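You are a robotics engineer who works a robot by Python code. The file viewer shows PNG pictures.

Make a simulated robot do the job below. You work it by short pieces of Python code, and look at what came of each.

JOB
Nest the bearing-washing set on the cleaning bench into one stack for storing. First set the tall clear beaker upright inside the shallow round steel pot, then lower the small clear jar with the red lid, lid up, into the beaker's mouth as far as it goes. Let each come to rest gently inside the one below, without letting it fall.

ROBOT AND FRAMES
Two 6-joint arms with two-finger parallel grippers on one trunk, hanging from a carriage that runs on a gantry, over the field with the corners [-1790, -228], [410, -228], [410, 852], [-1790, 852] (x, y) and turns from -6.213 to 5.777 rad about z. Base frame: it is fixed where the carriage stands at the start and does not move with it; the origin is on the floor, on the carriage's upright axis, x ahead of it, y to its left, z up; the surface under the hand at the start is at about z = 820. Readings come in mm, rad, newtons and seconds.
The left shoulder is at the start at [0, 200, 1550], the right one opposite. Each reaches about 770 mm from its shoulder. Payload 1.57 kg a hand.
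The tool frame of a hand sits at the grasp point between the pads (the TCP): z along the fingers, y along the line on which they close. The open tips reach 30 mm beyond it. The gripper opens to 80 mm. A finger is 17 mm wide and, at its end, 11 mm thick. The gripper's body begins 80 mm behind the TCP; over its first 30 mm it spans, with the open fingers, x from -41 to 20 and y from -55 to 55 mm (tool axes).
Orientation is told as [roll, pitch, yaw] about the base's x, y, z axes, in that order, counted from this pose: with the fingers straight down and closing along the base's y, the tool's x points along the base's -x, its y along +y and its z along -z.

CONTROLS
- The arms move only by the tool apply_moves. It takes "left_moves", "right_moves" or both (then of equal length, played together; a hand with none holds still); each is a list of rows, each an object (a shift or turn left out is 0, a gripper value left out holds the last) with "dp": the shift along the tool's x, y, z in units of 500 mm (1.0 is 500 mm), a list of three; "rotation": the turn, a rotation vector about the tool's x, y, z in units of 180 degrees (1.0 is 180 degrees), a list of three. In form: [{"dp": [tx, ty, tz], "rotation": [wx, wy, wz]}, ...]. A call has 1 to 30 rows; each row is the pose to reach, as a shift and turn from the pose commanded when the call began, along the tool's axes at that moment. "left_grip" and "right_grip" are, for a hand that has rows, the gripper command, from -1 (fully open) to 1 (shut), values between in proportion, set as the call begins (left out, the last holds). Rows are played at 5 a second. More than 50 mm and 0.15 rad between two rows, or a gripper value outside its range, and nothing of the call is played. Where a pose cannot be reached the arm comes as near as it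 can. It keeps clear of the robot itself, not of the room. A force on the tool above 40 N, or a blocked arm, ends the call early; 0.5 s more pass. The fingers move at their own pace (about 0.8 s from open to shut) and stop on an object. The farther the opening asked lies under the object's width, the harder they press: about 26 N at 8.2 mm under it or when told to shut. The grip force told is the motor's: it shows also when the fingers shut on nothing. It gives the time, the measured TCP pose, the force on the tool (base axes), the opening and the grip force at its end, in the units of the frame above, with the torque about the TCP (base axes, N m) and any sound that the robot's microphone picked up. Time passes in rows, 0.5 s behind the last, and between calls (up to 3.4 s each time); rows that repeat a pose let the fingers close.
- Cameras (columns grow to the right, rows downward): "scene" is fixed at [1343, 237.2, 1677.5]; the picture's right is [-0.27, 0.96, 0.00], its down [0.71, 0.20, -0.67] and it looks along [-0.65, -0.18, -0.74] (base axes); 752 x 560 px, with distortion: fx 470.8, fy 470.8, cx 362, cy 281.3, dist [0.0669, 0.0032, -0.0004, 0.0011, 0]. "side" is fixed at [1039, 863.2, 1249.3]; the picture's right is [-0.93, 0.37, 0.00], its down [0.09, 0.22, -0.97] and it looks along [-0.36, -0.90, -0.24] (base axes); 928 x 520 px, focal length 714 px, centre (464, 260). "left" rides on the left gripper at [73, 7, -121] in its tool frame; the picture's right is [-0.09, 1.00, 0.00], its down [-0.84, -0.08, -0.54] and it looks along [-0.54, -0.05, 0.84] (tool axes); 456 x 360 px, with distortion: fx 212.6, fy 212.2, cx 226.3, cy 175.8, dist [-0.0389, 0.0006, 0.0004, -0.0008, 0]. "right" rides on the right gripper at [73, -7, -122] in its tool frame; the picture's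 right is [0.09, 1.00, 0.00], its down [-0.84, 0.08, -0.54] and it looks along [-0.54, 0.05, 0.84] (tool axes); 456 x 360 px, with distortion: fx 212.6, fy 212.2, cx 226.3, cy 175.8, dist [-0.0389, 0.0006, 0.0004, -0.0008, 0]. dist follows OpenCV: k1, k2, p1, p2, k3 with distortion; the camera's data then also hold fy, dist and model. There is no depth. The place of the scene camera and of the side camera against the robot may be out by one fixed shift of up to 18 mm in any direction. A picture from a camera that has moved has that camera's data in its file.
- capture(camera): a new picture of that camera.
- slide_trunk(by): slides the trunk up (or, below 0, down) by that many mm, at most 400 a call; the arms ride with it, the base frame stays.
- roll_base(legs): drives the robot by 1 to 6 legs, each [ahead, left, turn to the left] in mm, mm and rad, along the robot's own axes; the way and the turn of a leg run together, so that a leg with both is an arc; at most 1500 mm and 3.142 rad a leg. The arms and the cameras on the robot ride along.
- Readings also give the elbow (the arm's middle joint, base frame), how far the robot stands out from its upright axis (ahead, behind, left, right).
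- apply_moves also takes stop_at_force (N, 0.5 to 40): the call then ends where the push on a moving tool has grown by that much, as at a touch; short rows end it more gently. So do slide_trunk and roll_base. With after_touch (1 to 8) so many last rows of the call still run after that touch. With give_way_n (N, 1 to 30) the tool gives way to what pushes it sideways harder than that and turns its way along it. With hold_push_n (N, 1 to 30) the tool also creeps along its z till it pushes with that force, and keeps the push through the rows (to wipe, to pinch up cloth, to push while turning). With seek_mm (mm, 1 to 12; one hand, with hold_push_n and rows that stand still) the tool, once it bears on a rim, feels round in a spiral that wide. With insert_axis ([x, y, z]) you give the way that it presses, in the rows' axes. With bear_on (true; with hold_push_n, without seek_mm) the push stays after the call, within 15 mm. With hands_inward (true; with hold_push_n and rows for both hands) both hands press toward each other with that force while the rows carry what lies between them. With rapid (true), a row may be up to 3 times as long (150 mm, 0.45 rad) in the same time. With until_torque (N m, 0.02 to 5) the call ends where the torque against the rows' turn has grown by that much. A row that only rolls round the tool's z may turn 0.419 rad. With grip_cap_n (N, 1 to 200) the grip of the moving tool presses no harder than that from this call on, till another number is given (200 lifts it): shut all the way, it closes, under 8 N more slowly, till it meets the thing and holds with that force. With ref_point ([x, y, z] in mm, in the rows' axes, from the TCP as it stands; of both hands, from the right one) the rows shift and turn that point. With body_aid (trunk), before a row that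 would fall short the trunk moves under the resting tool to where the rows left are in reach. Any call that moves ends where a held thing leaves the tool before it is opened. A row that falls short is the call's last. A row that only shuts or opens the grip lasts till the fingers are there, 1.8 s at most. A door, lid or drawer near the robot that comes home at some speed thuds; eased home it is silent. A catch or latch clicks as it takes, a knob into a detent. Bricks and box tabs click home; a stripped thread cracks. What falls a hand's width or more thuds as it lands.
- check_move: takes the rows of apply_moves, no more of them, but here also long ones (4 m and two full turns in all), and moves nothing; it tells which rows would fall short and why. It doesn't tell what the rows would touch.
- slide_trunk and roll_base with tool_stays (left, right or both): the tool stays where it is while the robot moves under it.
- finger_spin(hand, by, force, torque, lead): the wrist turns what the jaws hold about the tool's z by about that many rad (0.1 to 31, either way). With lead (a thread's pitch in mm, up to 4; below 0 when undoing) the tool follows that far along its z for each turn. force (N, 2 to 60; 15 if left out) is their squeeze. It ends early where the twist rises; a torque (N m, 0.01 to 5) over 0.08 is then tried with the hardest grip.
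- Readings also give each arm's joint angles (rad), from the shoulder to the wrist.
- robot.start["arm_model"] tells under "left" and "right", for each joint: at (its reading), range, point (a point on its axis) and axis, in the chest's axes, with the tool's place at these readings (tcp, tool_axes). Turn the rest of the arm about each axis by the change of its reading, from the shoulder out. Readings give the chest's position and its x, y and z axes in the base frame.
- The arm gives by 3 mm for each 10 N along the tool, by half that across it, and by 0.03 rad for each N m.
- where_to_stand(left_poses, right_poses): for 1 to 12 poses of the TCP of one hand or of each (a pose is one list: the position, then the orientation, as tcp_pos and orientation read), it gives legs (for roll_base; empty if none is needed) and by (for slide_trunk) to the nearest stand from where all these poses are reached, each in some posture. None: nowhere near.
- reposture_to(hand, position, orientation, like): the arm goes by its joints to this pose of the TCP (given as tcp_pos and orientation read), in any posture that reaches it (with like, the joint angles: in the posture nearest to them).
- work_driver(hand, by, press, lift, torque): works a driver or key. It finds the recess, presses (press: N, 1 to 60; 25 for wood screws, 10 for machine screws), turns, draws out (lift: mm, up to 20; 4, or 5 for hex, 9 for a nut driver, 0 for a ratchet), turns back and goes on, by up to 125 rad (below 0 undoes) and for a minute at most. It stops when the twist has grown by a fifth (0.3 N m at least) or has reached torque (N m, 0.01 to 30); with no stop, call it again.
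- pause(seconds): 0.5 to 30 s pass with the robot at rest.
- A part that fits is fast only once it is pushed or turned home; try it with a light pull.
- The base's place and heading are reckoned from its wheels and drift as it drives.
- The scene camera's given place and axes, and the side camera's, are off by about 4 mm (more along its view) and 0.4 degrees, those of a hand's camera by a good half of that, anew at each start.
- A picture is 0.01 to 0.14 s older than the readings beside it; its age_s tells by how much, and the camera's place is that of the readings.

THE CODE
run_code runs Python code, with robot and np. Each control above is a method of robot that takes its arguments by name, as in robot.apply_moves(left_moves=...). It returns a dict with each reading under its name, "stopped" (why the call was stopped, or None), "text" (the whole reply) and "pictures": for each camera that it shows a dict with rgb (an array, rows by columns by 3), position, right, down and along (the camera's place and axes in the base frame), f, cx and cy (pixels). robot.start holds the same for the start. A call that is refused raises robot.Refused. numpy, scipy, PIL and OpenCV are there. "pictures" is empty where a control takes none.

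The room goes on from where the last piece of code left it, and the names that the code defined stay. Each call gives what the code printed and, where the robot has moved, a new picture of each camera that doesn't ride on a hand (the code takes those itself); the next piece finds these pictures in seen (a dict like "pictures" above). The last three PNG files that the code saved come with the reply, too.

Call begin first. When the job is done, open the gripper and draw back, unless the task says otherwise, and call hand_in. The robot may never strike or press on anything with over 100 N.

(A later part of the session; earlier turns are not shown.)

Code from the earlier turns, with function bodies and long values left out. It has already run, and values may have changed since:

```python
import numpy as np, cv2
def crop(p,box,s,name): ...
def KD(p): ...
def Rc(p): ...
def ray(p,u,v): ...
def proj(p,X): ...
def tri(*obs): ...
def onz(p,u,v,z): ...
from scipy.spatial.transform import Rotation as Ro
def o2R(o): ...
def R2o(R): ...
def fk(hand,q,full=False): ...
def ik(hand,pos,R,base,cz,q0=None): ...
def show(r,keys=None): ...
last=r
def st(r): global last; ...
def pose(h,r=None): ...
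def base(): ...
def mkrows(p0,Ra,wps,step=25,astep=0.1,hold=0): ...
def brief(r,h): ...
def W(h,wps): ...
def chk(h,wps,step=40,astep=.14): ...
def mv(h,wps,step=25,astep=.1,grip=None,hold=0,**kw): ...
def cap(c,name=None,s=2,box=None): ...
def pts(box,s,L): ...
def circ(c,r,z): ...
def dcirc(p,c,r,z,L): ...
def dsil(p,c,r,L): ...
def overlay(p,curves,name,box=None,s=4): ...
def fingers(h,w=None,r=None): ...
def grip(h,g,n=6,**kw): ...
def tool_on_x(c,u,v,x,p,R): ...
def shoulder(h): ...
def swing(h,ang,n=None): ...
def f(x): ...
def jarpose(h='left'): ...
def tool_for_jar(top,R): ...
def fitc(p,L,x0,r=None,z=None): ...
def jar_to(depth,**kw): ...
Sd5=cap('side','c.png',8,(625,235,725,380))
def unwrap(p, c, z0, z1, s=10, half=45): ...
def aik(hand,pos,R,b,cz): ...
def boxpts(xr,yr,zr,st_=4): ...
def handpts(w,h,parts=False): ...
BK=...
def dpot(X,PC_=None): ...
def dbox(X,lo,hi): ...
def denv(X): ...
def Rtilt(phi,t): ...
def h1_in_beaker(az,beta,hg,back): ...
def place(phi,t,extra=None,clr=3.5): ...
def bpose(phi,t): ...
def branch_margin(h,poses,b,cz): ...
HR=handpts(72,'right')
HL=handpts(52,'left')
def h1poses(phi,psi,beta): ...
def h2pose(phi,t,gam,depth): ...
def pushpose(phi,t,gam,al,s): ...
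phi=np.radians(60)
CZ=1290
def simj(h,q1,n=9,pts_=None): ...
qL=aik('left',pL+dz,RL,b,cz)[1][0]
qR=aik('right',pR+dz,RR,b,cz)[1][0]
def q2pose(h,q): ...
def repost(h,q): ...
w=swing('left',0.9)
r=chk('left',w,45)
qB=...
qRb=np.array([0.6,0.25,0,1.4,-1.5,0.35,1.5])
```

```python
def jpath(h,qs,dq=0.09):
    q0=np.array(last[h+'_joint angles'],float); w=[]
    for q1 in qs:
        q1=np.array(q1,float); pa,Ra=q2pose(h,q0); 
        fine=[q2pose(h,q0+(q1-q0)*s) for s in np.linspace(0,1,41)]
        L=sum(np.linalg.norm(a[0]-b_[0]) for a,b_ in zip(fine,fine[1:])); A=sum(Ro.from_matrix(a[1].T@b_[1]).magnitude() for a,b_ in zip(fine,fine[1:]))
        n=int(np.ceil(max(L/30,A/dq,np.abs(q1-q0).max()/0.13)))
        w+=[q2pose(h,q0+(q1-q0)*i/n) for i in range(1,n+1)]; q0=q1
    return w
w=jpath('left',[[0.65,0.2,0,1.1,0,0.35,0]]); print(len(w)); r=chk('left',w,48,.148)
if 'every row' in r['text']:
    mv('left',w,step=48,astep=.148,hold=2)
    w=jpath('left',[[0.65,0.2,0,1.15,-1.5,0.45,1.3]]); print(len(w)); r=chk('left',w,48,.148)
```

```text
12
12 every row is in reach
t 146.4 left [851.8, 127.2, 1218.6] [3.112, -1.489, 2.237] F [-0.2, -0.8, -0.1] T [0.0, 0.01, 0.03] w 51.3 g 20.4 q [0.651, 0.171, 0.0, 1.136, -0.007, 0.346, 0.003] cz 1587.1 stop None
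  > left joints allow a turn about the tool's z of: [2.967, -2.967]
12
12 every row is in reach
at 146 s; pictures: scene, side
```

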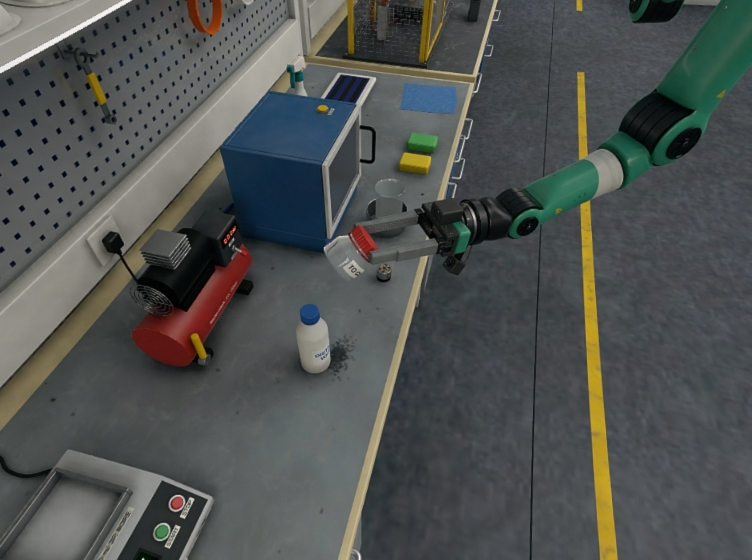

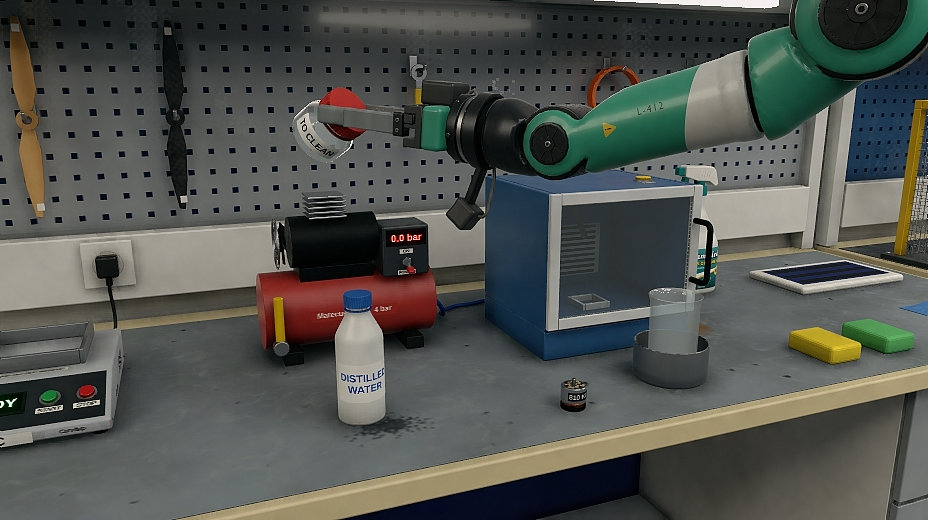

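```python
def jgo(h,qs,hold=1):
    w=jpath(h,qs); print(len(w),'min clearance',round(min(min(denv((HL if h=='left' else HR)@R.T+p).values()) for p,R in w)))
    r=chk(h,w,48,.148); assert 'every row' in r['text']
    r=mv(h,w,step=48,astep=.148,hold=hold); assert not r['stopped']
    assert np.abs(np.array(r[h+'_joint angles'])-qs[-1]).max()<.15
jgo('left',[[0.65,0.2,0,1.15,-1.5,0.45,1.3]])
jgo('left',[qL])
c26=cap('left','a.png',2)
jgo('right',[[0.8,0.2,0,1.15,0,0.35,0]])
jgo('right',[[0.6,0.2,0,1.2,-1.6,0.5,1.6]])
jgo('right',[qR])
```

```text
12 min clearance 172
12 every row is in reach
t 149.2 left [763.8, 84.7, 1176.3] [0.553, -1.375, -1.949] F [-0.2, 0.3, -1.1] T [0.02, -0.02, 0.01] w 51.3 g 20.8 q [0.651, 0.175, 0.0, 1.192, -1.531, 0.447, 1.34] cz 1587.1 stop None
  > left joints allow a turn about the tool's z of: [4.363, -1.571]
23 min clearance 188
23 every row is in reach
t 154.3 left [528.5, 216.6, 1290.0] [1.245, -0.217, 2.041] F [0.5, -1.1, -0.6] T [0.01, 0.0, -0.05] w 51.3 g 20.3 q [0.653, 0.176, 0.0, 1.82, -1.772, 1.915, 0.579] cz 1587.1 stop None
  > left joints allow a turn about the tool's z of: [3.491, -2.269]
11 min clearance 316
11 right hand would fall short: row 9, 10, 11 (row 9: the arm can't take that pose from this posture; short by 24.0 mm and 0.07 rad; another posture of the arm reaches the last pose; with body_aid the robot looks for a place from which the rows are in reach)
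Traceback (most recent call last):
  File "code45", line 10, in <module>
    jgo('right',[[0.8,0.2,0,1.15,0,0.35,0]])
    ~~~^^^^^^^^^^^^^^^^^^^^^^^^^^^^^^^^^^^^^
  File "code45", line 4, in jgo
    r=chk(h,w,48,.148); assert 'every row' in r['text']
                               ^^^^^^^^^^^^^^^^^^^^^^^^
AssertionError
at 154 s; pictures: scene, side, a.png
```

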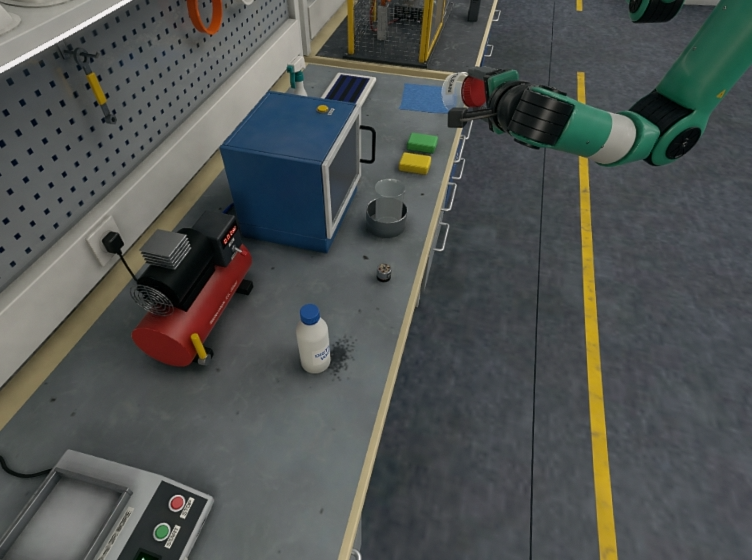

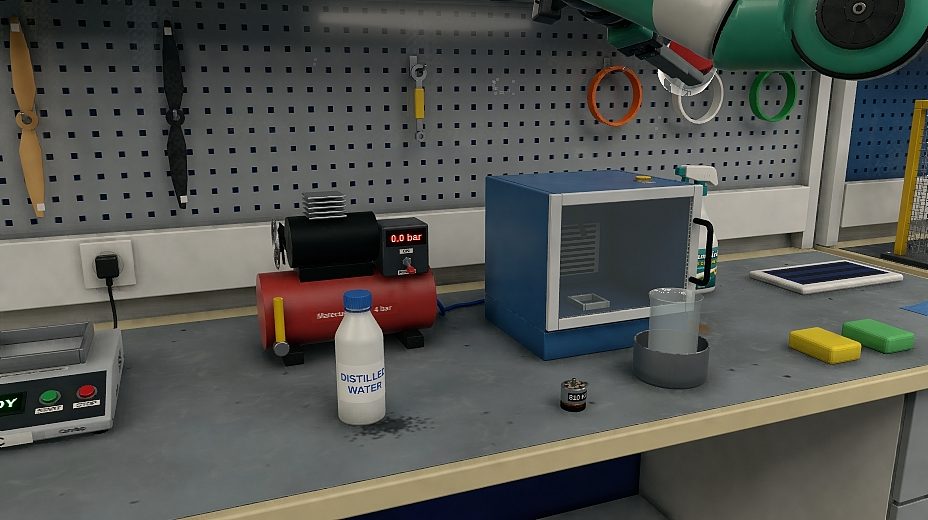

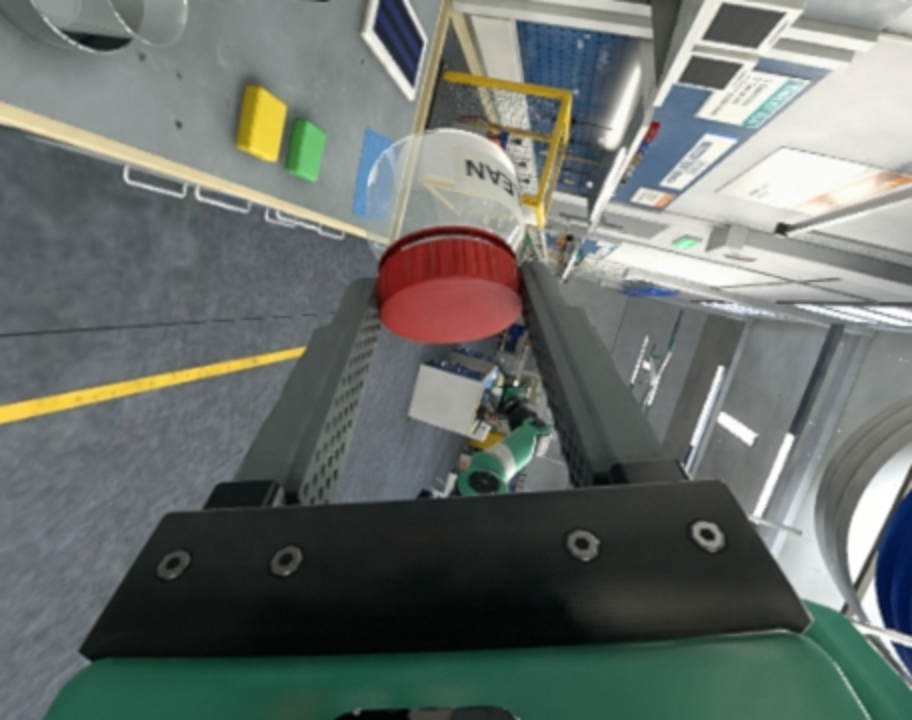

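```python
jgo('right',[[0.6,0.2,0,1.3,0,-0.5,0]])
q=np.array(last['right_joint angles'])
for tgt in (0.35,0.45,0.3,0.55):
    q1=q.copy();q1[5]=tgt;q1[3]=1.15
    w=jpath('right',[q1]); r=chk('right',w,48,.148)
    if 'every row' in r['text']:
        jgo('right',[q1]); break
```

```text
13 min clearance 253
13 every row is in reach
t 157.4 right [-159.9, 135.5, 1126.1] [-0.008, -0.996, -2.176] F [-0.4, 0.0, 0.1] T [-0.01, 0.02, 0.01] w 80.3 g 0.2 q [0.611, 0.201, 0.0, 1.302, 0.024, -0.506, -0.031] cz 1587.1 stop None
  > right joints allow a turn about the tool's z of: [2.967, -2.967]
8 right hand would fall short: row 5, 6, 7, 8 (row 5: the arm can't take that pose from this posture; short by 5.0 mm and 0.035 rad; another posture of the arm reaches the last pose; with body_aid the robot looks for a place from which the rows are in reach)
9 right hand would fall short: row 5, 6, 7, 8, 9 (row 5: the arm can't take that pose from this posture; short by 6.0 mm and 0.035 rad; another posture of the arm reaches the last pose; with body_aid the robot looks for a place from which the rows are in reach)
8 right hand would fall short: row 5, 6, 7, 8 (row 5: the arm can't take that pose from this posture; short by 3.0 mm and 0.017 rad; another posture of the arm reaches the last pose; with body_aid the robot looks for a place from which the rows are in reach)
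11 right hand would fall short: row 6, 7, 8, 9, 10, 11 (row 6: the arm can't take that pose from this posture; short by 13.0 mm and 0.07 rad; another posture of the arm reaches the last pose; with body_aid the robot looks for a place from which the rows are in reach)
at 157 s; pictures: scene, side
```

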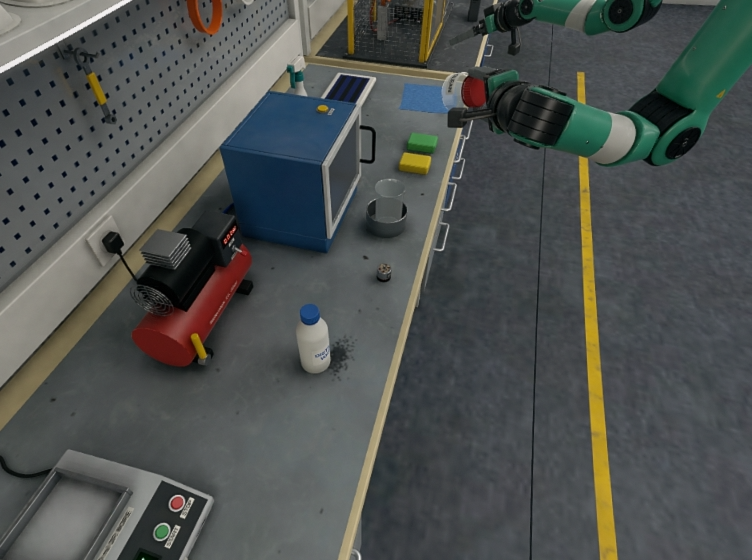

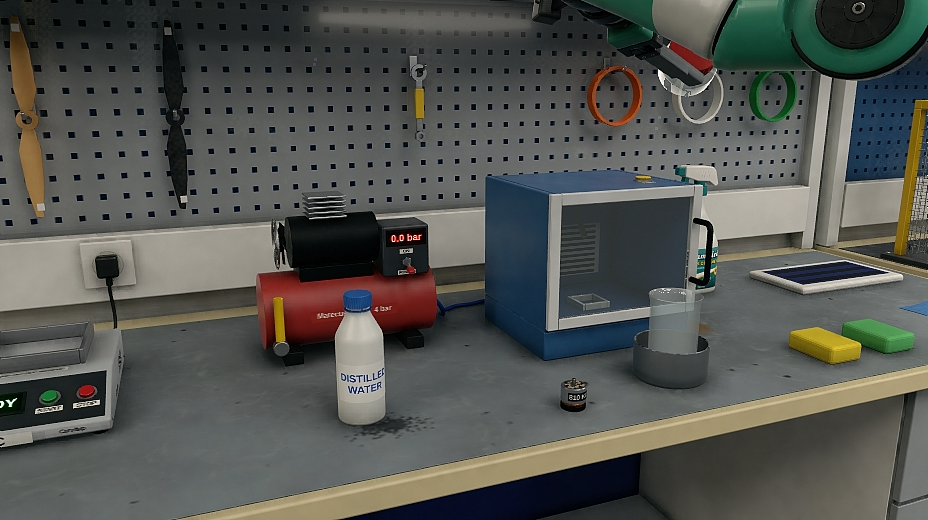

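```python
q=np.array(last['right_joint angles']); ok=None
for off in (0,.006,-.006,.012,-.012,.02,-.02):
    w=[]
    for j6 in (-.4,-.29,-.18,-.065,.065,.18,.29,.4):
        q1=q.copy();q1[5]=j6;q1[4]=0;q1[6]=0
        p,R=q2pose('right',q1); Rn=R@Ro.from_rotvec([off,0,0]).as_matrix(); w.append((p+225*(Rn[:,2]-R[:,2]),Rn))
    print(off,end=' '); r=chk('right',w,48,.148)
    if 'every row' in r['text']: ok=w;break
if ok: mv('right',ok,step=48,astep=.148,hold=2)
```

```text
0 8 right hand would fall short: row 5, 6, 7, 8 (row 5: the arm can't take that pose from this posture; short by 16.0 mm and 0.07 rad; another posture of the arm reaches the last pose; with body_aid the robot looks for a place from which the rows are in reach)
0.006 8 right hand would fall short: row 5 (row 5: the arm can't take that pose from this posture; short by 8.0 mm and 0.052 rad; another posture of the arm reaches the last pose; with body_aid the robot looks for a place from which the rows are in reach)
-0.006 8 right hand would fall short: row 5, 6, 7, 8 (row 5: the arm can't take that pose from this posture; short by 17.0 mm and 0.07 rad; another posture of the arm reaches the last pose; with body_aid the robot looks for a place from which the rows are in reach)
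0.012 8 every row is in reach
t 160.0 right [-178.4, 123.2, 1320.6] [3.111, -1.238, 0.973] F [0.1, 0.6, 0.0] T [-0.01, -0.01, 0.02] w 80.3 g 0.0 q [0.623, 0.192, 0.0, 1.312, -0.01, 0.396, 0.023] cz 1587.1 stop None
  > right joints allow a turn about the tool's z of: [2.967, -2.967]
at 160 s; pictures: scene, side
```

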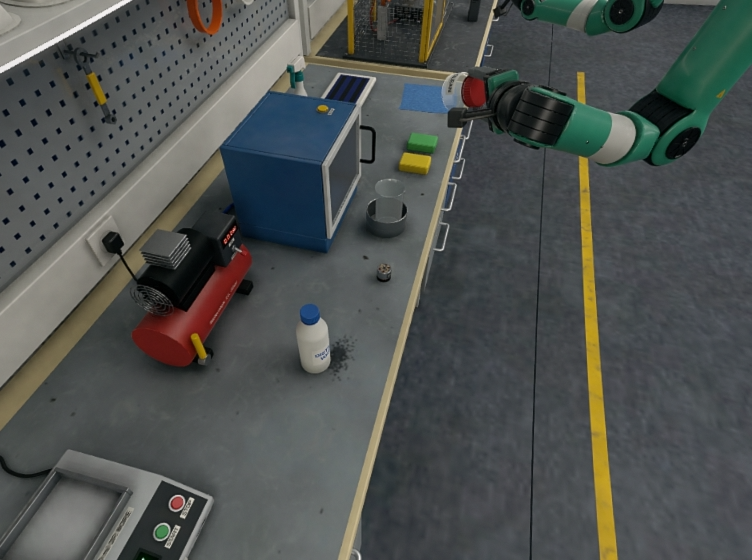

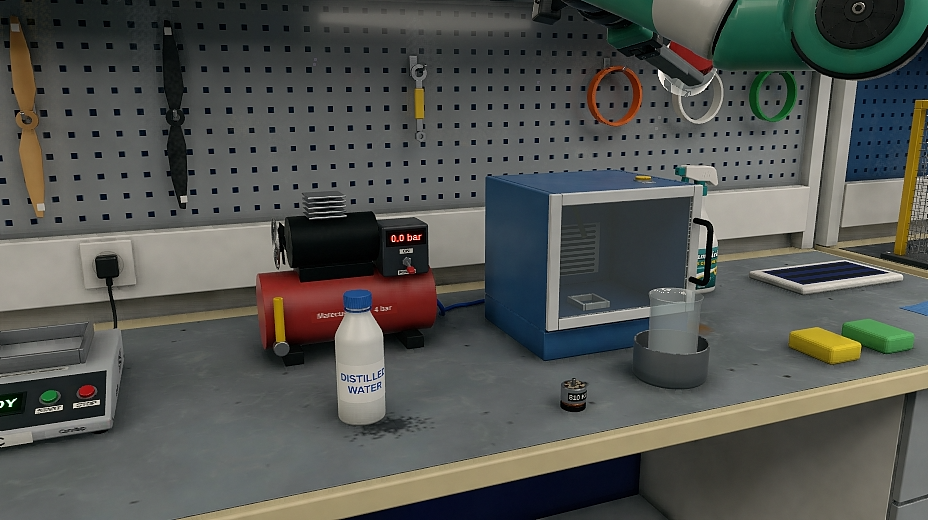

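```python
jgo('right',[[0.6,0.2,0,1.3,-1.6,0.5,1.6]])
jgo('right',[qR])
b,cz=base()
for h,Hh in(('left',HL),('right',HR)):
    p,R=pose(h); print(h,p-[0,0,cz-CZ],{k:round(v) for k,v in denv(Hh@R.T+p-[0,0,cz-CZ]).items()},dpot(Hh@R.T+p-[0,0,cz-CZ]).min().round())
r=st(robot.slide_trunk(by=-200)); brief(r,'right')
```

```text
13 min clearance 293
13 every row is in reach
t 163.1 right [-74.8, 69.2, 1229.7] [0.481, -1.489, -2.161] F [0.0, 0.1, -0.5] T [0.0, 0.02, 0.03] w 80.3 g 0.0 q [0.614, 0.202, 0.0, 1.293, -1.585, 0.518, 1.583] cz 1587.1 stop None
  > right joints allow a turn about the tool's z of: [1.396, -4.538]
14 min clearance 177
14 every row is in reach
t 166.7 right [276.1, 104.4, 1255.3] [0.016, -1.347, -0.537] F [-0.6, -0.8, -0.6] T [0.01, -0.01, 0.01] w 80.3 g 0.1 q [0.143, 0.255, 0.0, 1.473, -1.862, 1.257, 1.819] cz 1587.1 stop None
  > right joints allow a turn about the tool's z of: [1.047, -4.712]
left [528.5 216.5 992.8] {'bench': 137, 'oven': 252, 'handle': 311, 'motor': 140, 'sponge': 394, 'bottle': 170} 181.0
right [276.1 104.4 958.2] {'bench': 61, 'oven': 114, 'handle': 71, 'motor': 233, 'sponge': 53, 'bottle': 478} 77.0
t 169.5 right [276.2, 105.5, 1056.9] [0.012, -1.346, -0.535] F [0.1, 0.1, 0.2] T [-0.01, 0.0, 0.02] w 80.3 g 0.1 q [0.141, 0.251, 0.0, 1.48, -1.864, 1.255, 1.824] cz 1388.1 stop None
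at 170 s; pictures: scene, side
```

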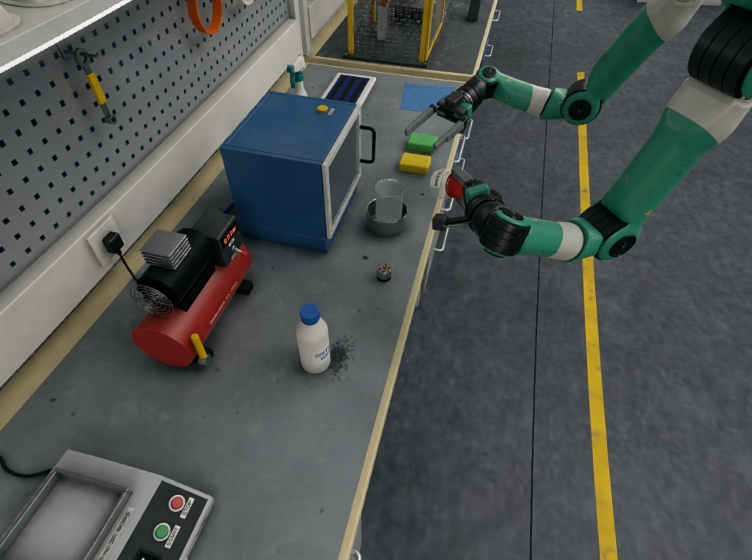

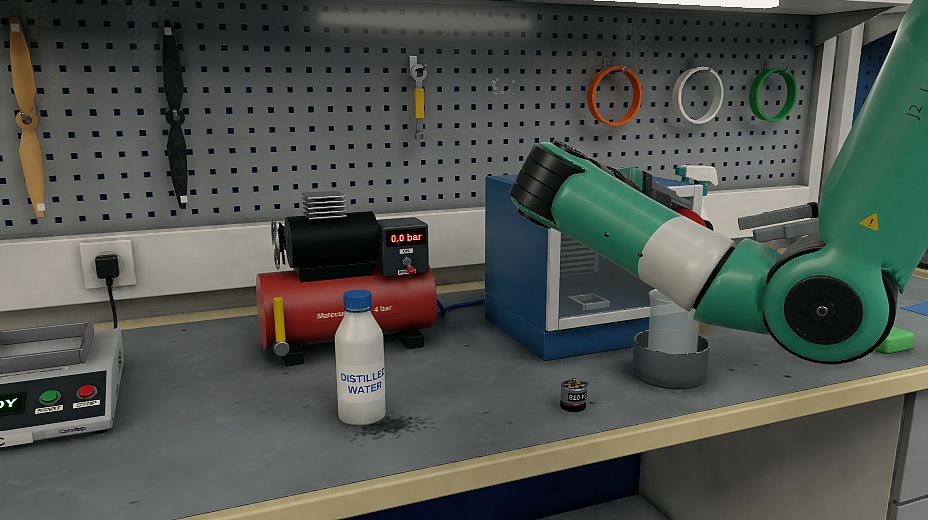

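```python
r=st(robot.slide_trunk(by=-98,stop_at_force=6)); brief(r,'right')
d1=cap('right')
PC=np.array([369.5,38.5]); BC=np.array([372.3,42.5])
overlay(d1,[circ(PC,54,874),circ(PC,54,820),circ(BC,38.5,947)],'a.png',(120,0,340,220),5)
c27=cap('left')
overlay(c27,[circ(PC,54,874),circ(PC,54,820),circ(BC,38.5,947)],'b.png',None,3)
```

```text
t 176.2 right [276.5, 105.3, 957.7] [0.01, -1.346, -0.533] F [-0.1, 0.0, 0.2] T [0.0, -0.01, 0.0] w 80.3 g 0.1 q [0.141, 0.253, 0.0, 1.464, -1.861, 1.25, 1.808] cz 1291.6 stop None
at 176 s; pictures: scene, side, a.png, b.png
```

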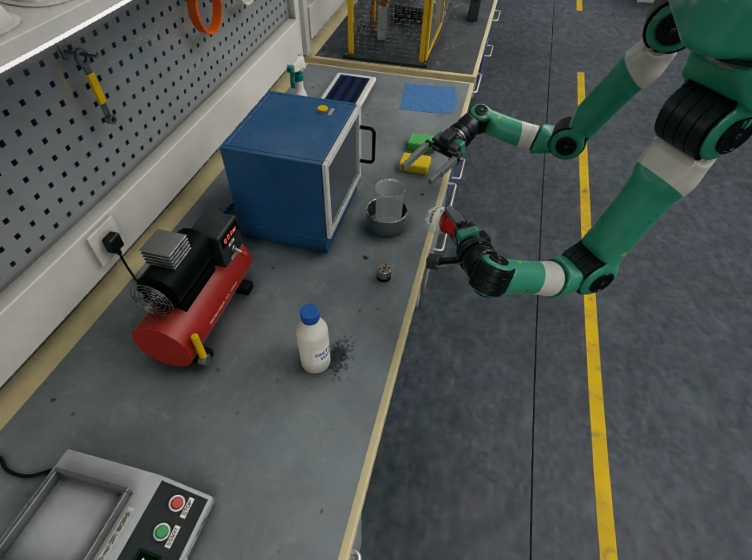

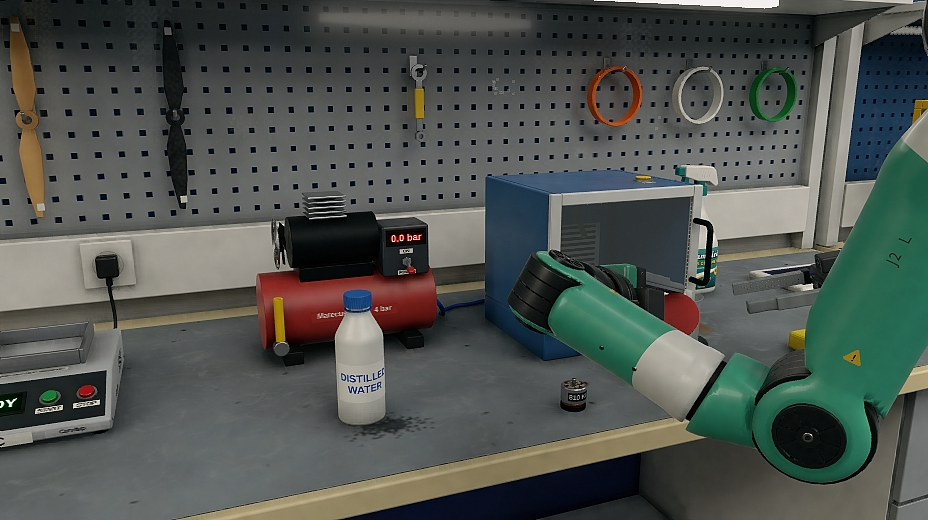

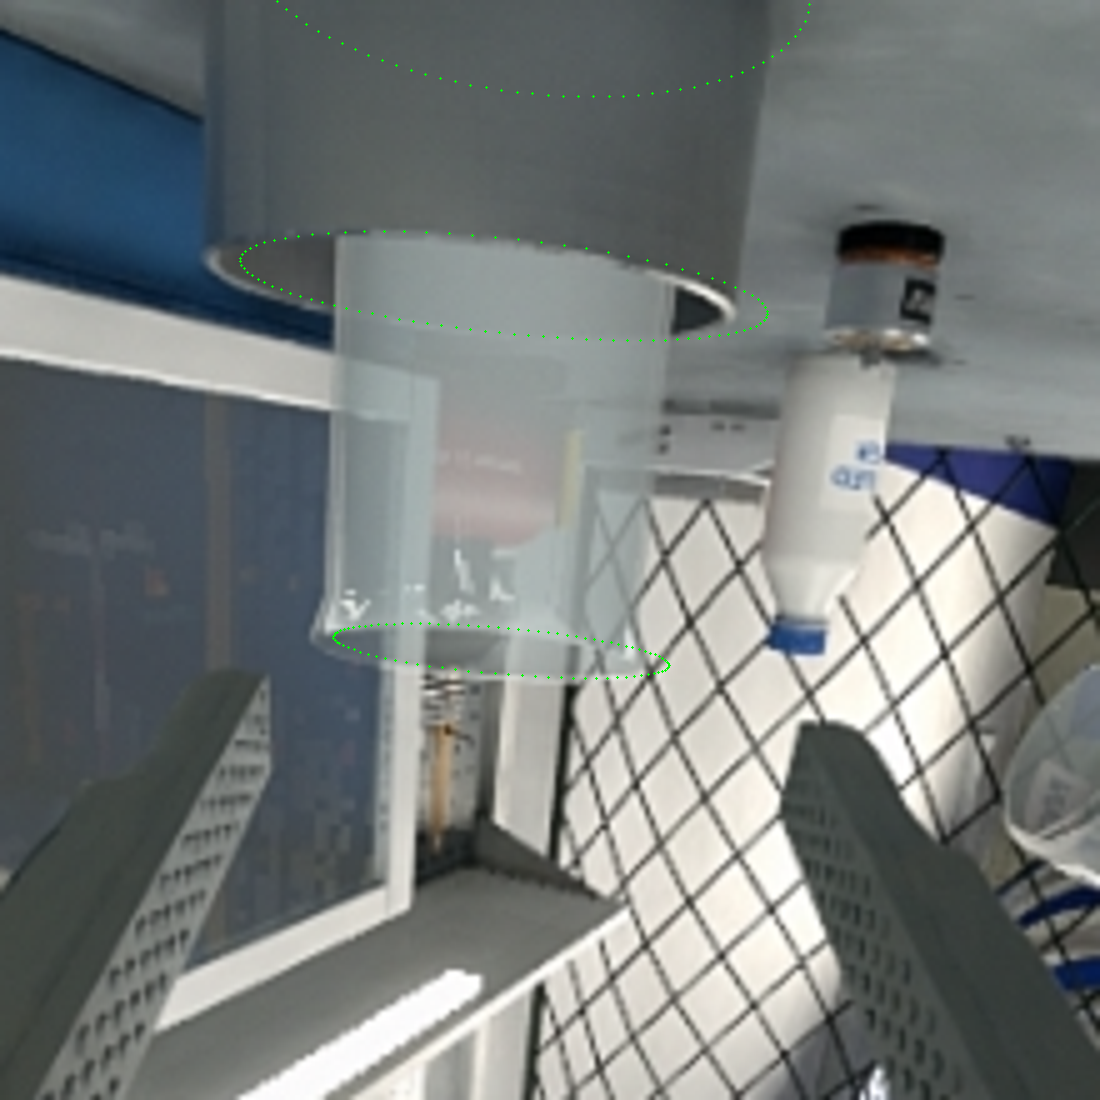

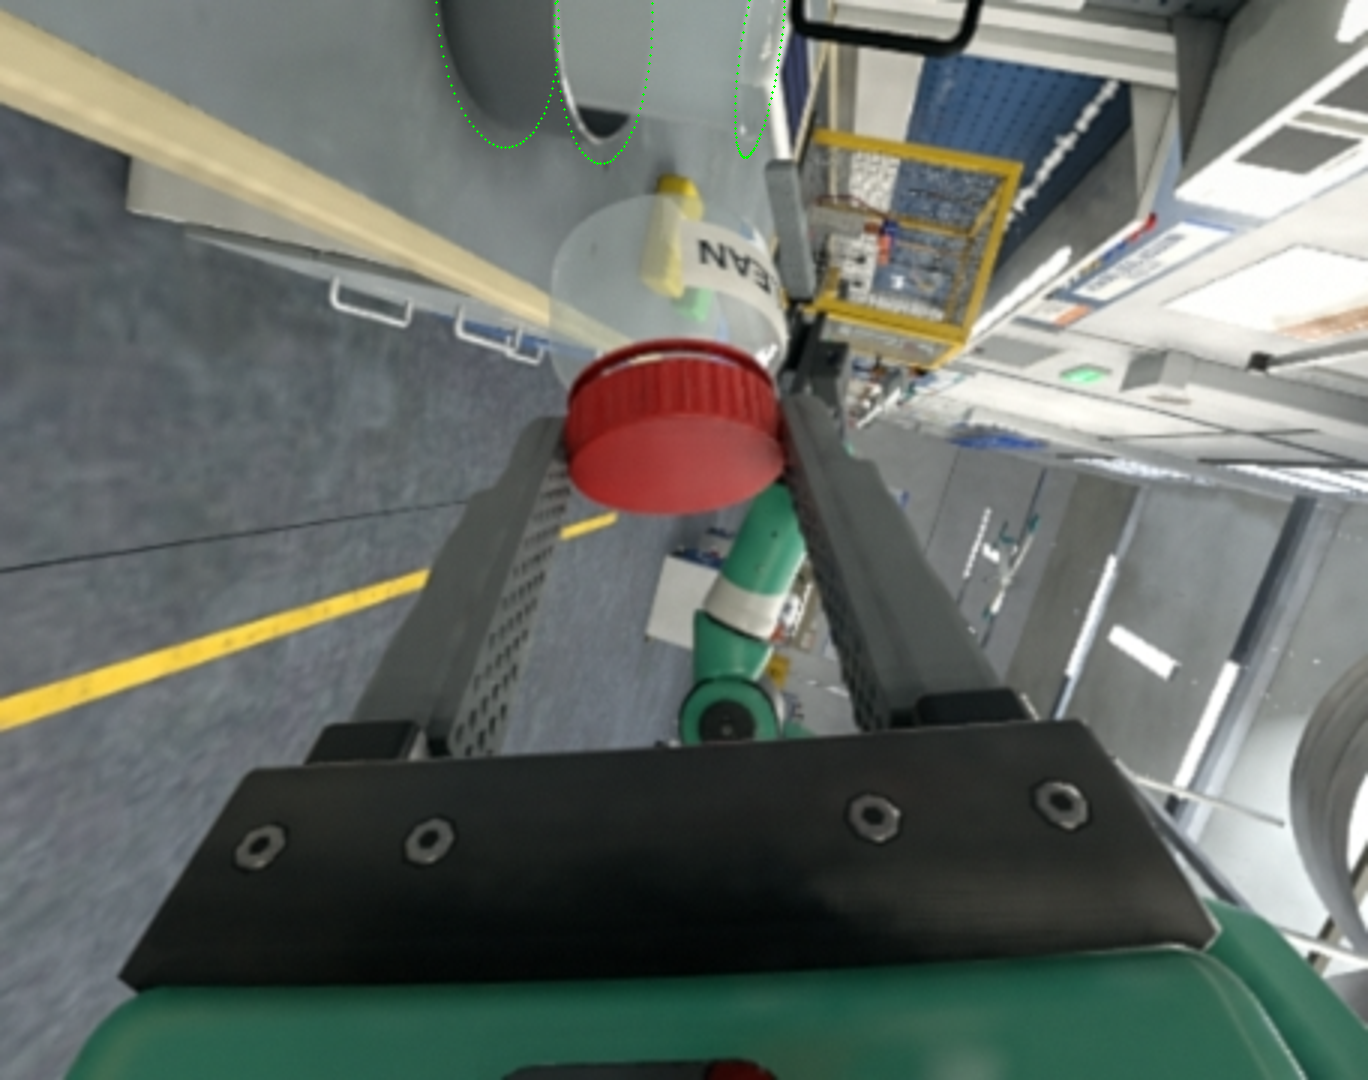

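```python
bd=(120,0)
potd=pts(bd,5,[(206,259),(735,312),(300,234),(450,233),(600,257),(280,297),(330,309),(690,332)])
rimd=pts(bd,5,[(313,636),(650,662),(480,624),(500,677),(400,622),(570,636)])
print('pot',fitc(d1,potd,[370,38,874],r=54.3),'beaker',fitc(d1,rimd,[372,40,947],r=38.5))
p,R=pose('right')
for u,v in [(268,678),(232,670),(803,723),(857,735),(95,785),(972,862)]:
    print((u,v),tool_on_x(d1,120+u/5,v/5,8.5,p,R))
print('fixed', tri((cap('scene'),355+341/10,135+530/10),(Sd5,625+404/8,215+636/8)))
S6=cap('scene'); overlay(S6,fingers('right')+fingers('left')+[circ(PC,54,874),circ(BC,38.5,947)],'b.png',(355,130,480,250),8)
```

```text
pot (array([367.6,  31.8, 874. ]), np.float64(0.66)) beaker (array([368.6,  39.5, 946.8]), np.float64(0.48))
(268, 678) [  8.5 -42.1  29.8]
(232, 670) [  8.5 -48.   31.7]
(803, 723) [ 8.5 40.3 30.2]
(857, 735) [ 8.5 48.2 27.4]
(95, 785) [  8.5 -55.4  -7.1]
(972, 862) [ 8.5 53.4 -8.8]
fixed (array([378. ,  41.4, 949.7]), [3.4, 3.4])
at 176 s; pictures: b.png
```

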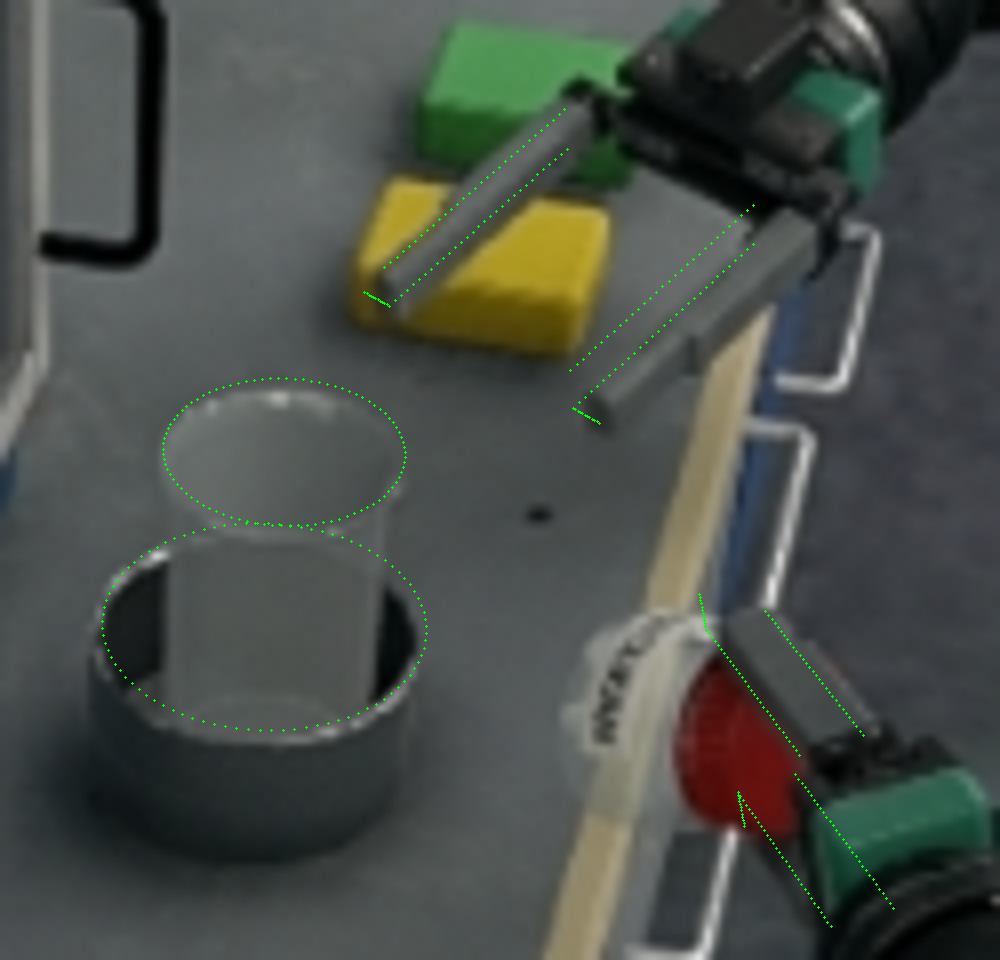

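```python
PC=np.array([368.1,32.6]); BC=np.array([369.1,40.3]); ZF=823.; ZR=875.
az=phi-np.pi/2; hd=np.array([np.cos(az),np.sin(az),0]); pt1,Rt1=h1_in_beaker(az,1.35,99,12)
G1=np.r_[BC,ZF]+pt1; print(G1)
mv('right',[(G1-75*hd+[0,0,5],Rt1)],step=8,astep=.05,hold=1)
mv('right',[(G1-45*hd,Rt1)],step=5,hold=3,stop_at_force=3)
d2=cap('right')
overlay(d2,[circ(PC,54.3,874),circ(BC,38.5,947),circ(BC,35.6,922)]+fingers('right'),'a.png',(110,30,350,230),5)
```

```text
[358.95998542  46.15434015 924.62808025]
t 177.6 right [293.3, 83.6, 930.0] [0.012, -1.348, -0.533] F [0.5, 0.3, 0.1] T [-0.02, -0.01, -0.03] w 80.3 g 0.1 q [0.086, 0.332, 0.0, 1.227, -1.808, 1.155, 1.66] cz 1291.6 stop None
  > right joints allow a turn about the tool's z of: [1.222, -4.538]
t 179.8 right [319.7, 68.2, 924.6] [-0.019, -1.355, -0.506] F [-0.2, -0.6, -0.3] T [-0.03, 0.01, 0.02] w 80.3 g 0.1 q [0.014, 0.391, 0.0, 1.105, -1.777, 1.068, 1.6] cz 1291.6 stop None
  > right joints allow a turn about the tool's z of: [1.396, -4.538]
at 180 s; pictures: scene, side, a.png
```

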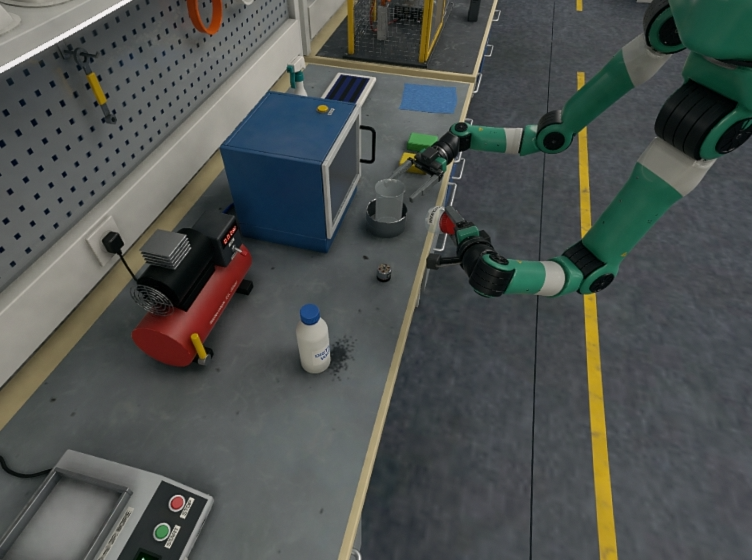

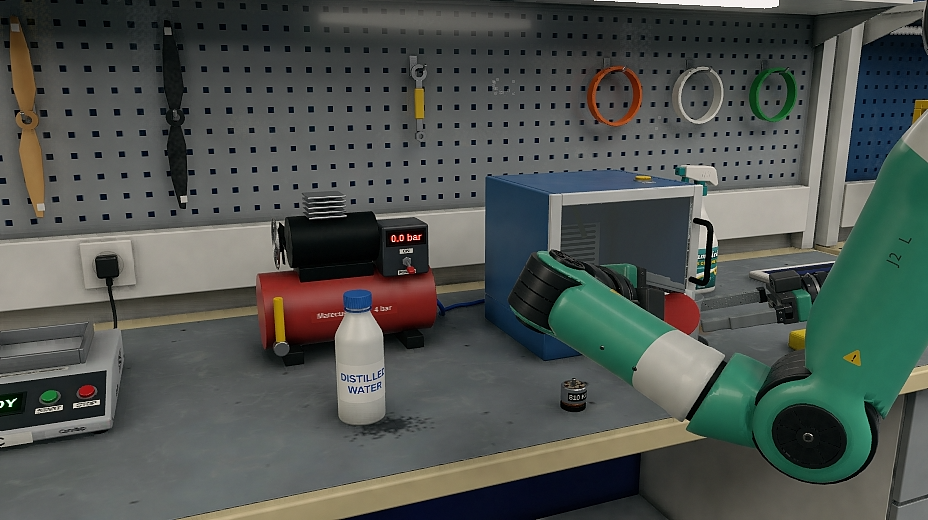

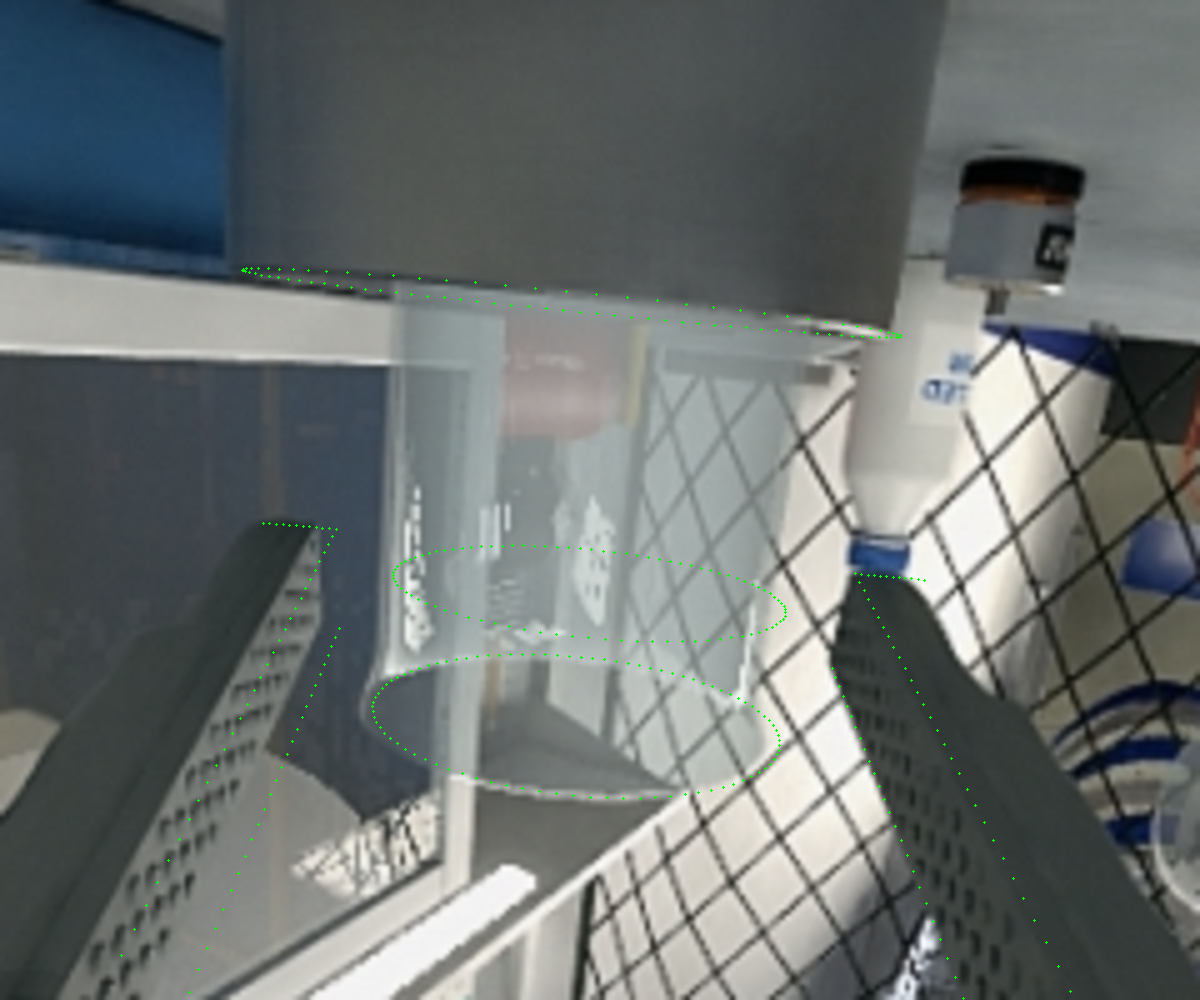

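```python
r=mv('right',[(G1,Rt1)],step=4,hold=2,stop_at_force=3)
d3=cap('right')
overlay(d3,[circ(PC,54.3,874),circ(BC,38.5,947),circ(BC,35.6,922)]+fingers('right'),'a.png',(110,50,350,250),5)
p,R=pose('right'); print('beaker axis in tool',(R.T@(np.r_[BC,922]-p)).round(1))
```

```text
t 182.8 right [359.6, 46.4, 925.1] [0.01, -1.348, -0.532] F [0.2, -0.5, 0.2] T [0.01, 0.01, 0.01] w 80.3 g 0.1 q [-0.087, 0.497, 0.0, 0.93, -1.742, 0.958, 1.553] cz 1291.6 stop None
  > right joints allow a turn about the tool's z of: [1.396, -4.538]
beaker axis in tool [ 0.5 -0.6 11.7]
at 183 s; pictures: scene, side, a.png
```

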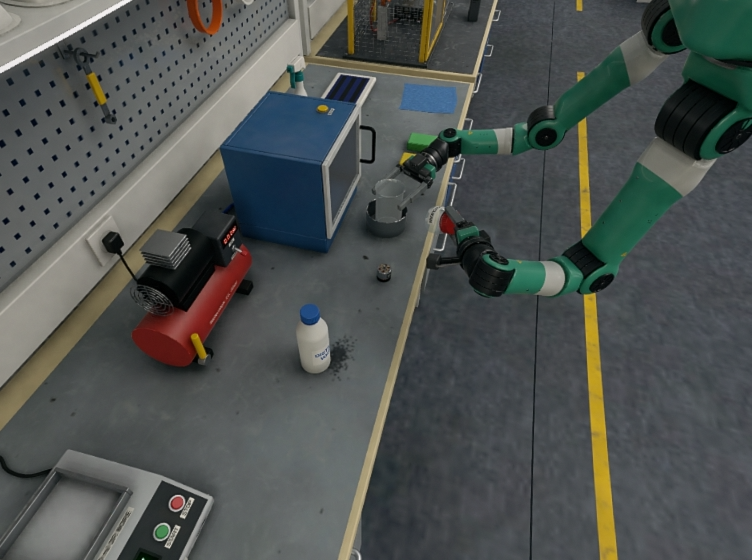

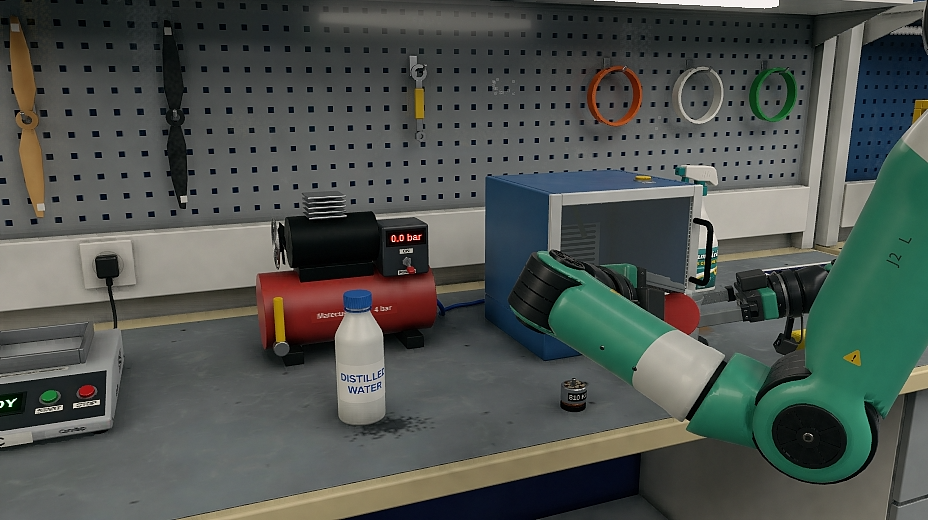

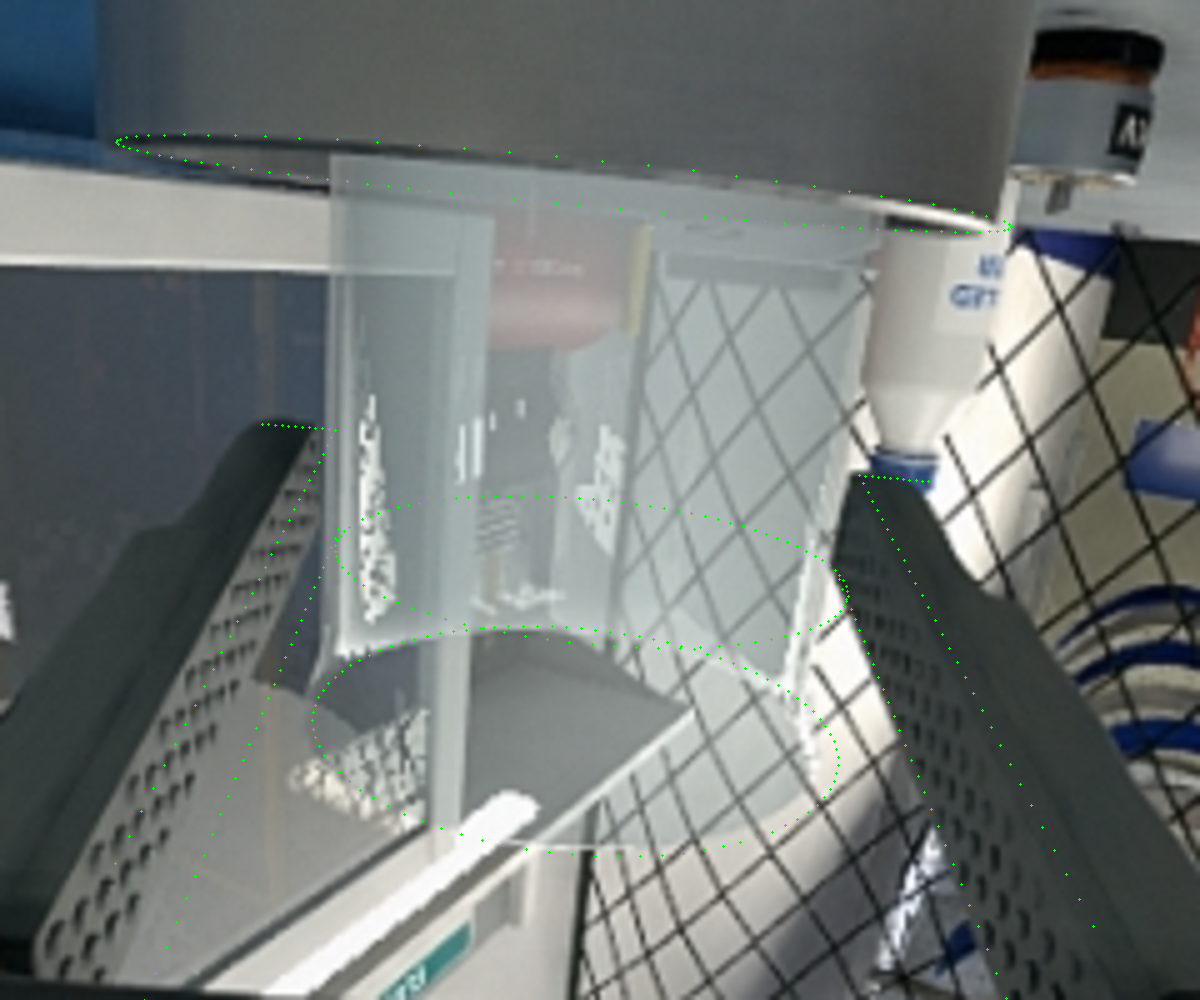

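```python
grip('right',1,n=8,grip_cap_n=20)
p,R=pose('right')
bk_o=R.T@(np.r_[BC,ZF]-p); bk_R=R.T@np.eye(3)
ax_pt=bk_o+99*bk_R[:,2]; bk_o[1]-=ax_pt[1]
print(bk_o)
d4=cap('right','a.png',3)
TH=np.radians([0,10,20,30,40,47,55,62,68]); PL={}
for t in TH:
    o,hh,s=place(0.,t,clr=4.0); PL[t]=(s,o[2])
def rpose(t,lift=0):
    o,Q=bpose(phi,t); Rt=Q@bk_R.T; return o+[0,0,lift]-Rt@bk_o,Rt
def beaker_now():
    p,R=pose('right'); return p+R@bk_o,R@bk_R
def bstate():
    o,Q=beaker_now(); X=BK@Q.T+o
    print('beaker foot',o.round(1),'lean',np.degrees(np.arccos(Q[2,2])).round(1),'lowest',X[:,2].min().round(1),'gap to pot',dpot(X).min().round(1))
w=[(p+[0,0,3],R),rpose(0)]+[rpose(np.radians(t)) for t in range(2,41,2)]
r=chk('right',w)
assert 'every row' in r['text']
mv('right',w,step=6,astep=.05,stop_at_force=3,hold=1); bstate()
d5=cap('right','b.png',3); S6=cap('scene','c.png',8,(350,140,470,260))
```

```text
t 185.2 right [359.7, 46.5, 925.0] [0.013, -1.349, -0.537] F [-0.3, 0.3, -0.1] T [-0.03, -0.01, -0.02] w 71.2 g 18.2 q [-0.087, 0.497, 0.0, 0.93, -1.742, 0.958, 1.553] cz 1291.6 stop None
  > right joints allow a turn about the tool's z of: [1.396, -4.538]
[97.02690129 -0.28310925 33.40168119]
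22 every row is in reach
t 190.4 right [380.3, 75.4, 927.9] [-1.315, -0.841, 0.71] F [-0.2, -0.6, 0.2] T [0.0, -0.02, -0.01] w 71.2 g 17.6 q [-0.206, 0.279, 0.0, 1.248, -1.778, 0.714, 0.986] cz 1291.6 stop None
  > right joints allow a turn about the tool's z of: [1.92, -4.014]
beaker foot [357.   12.6 850.1] lean 40.3 lowest 827.6 gap to pot 2.3
at 190 s; pictures: scene, side, a.png, b.png, c.png
```

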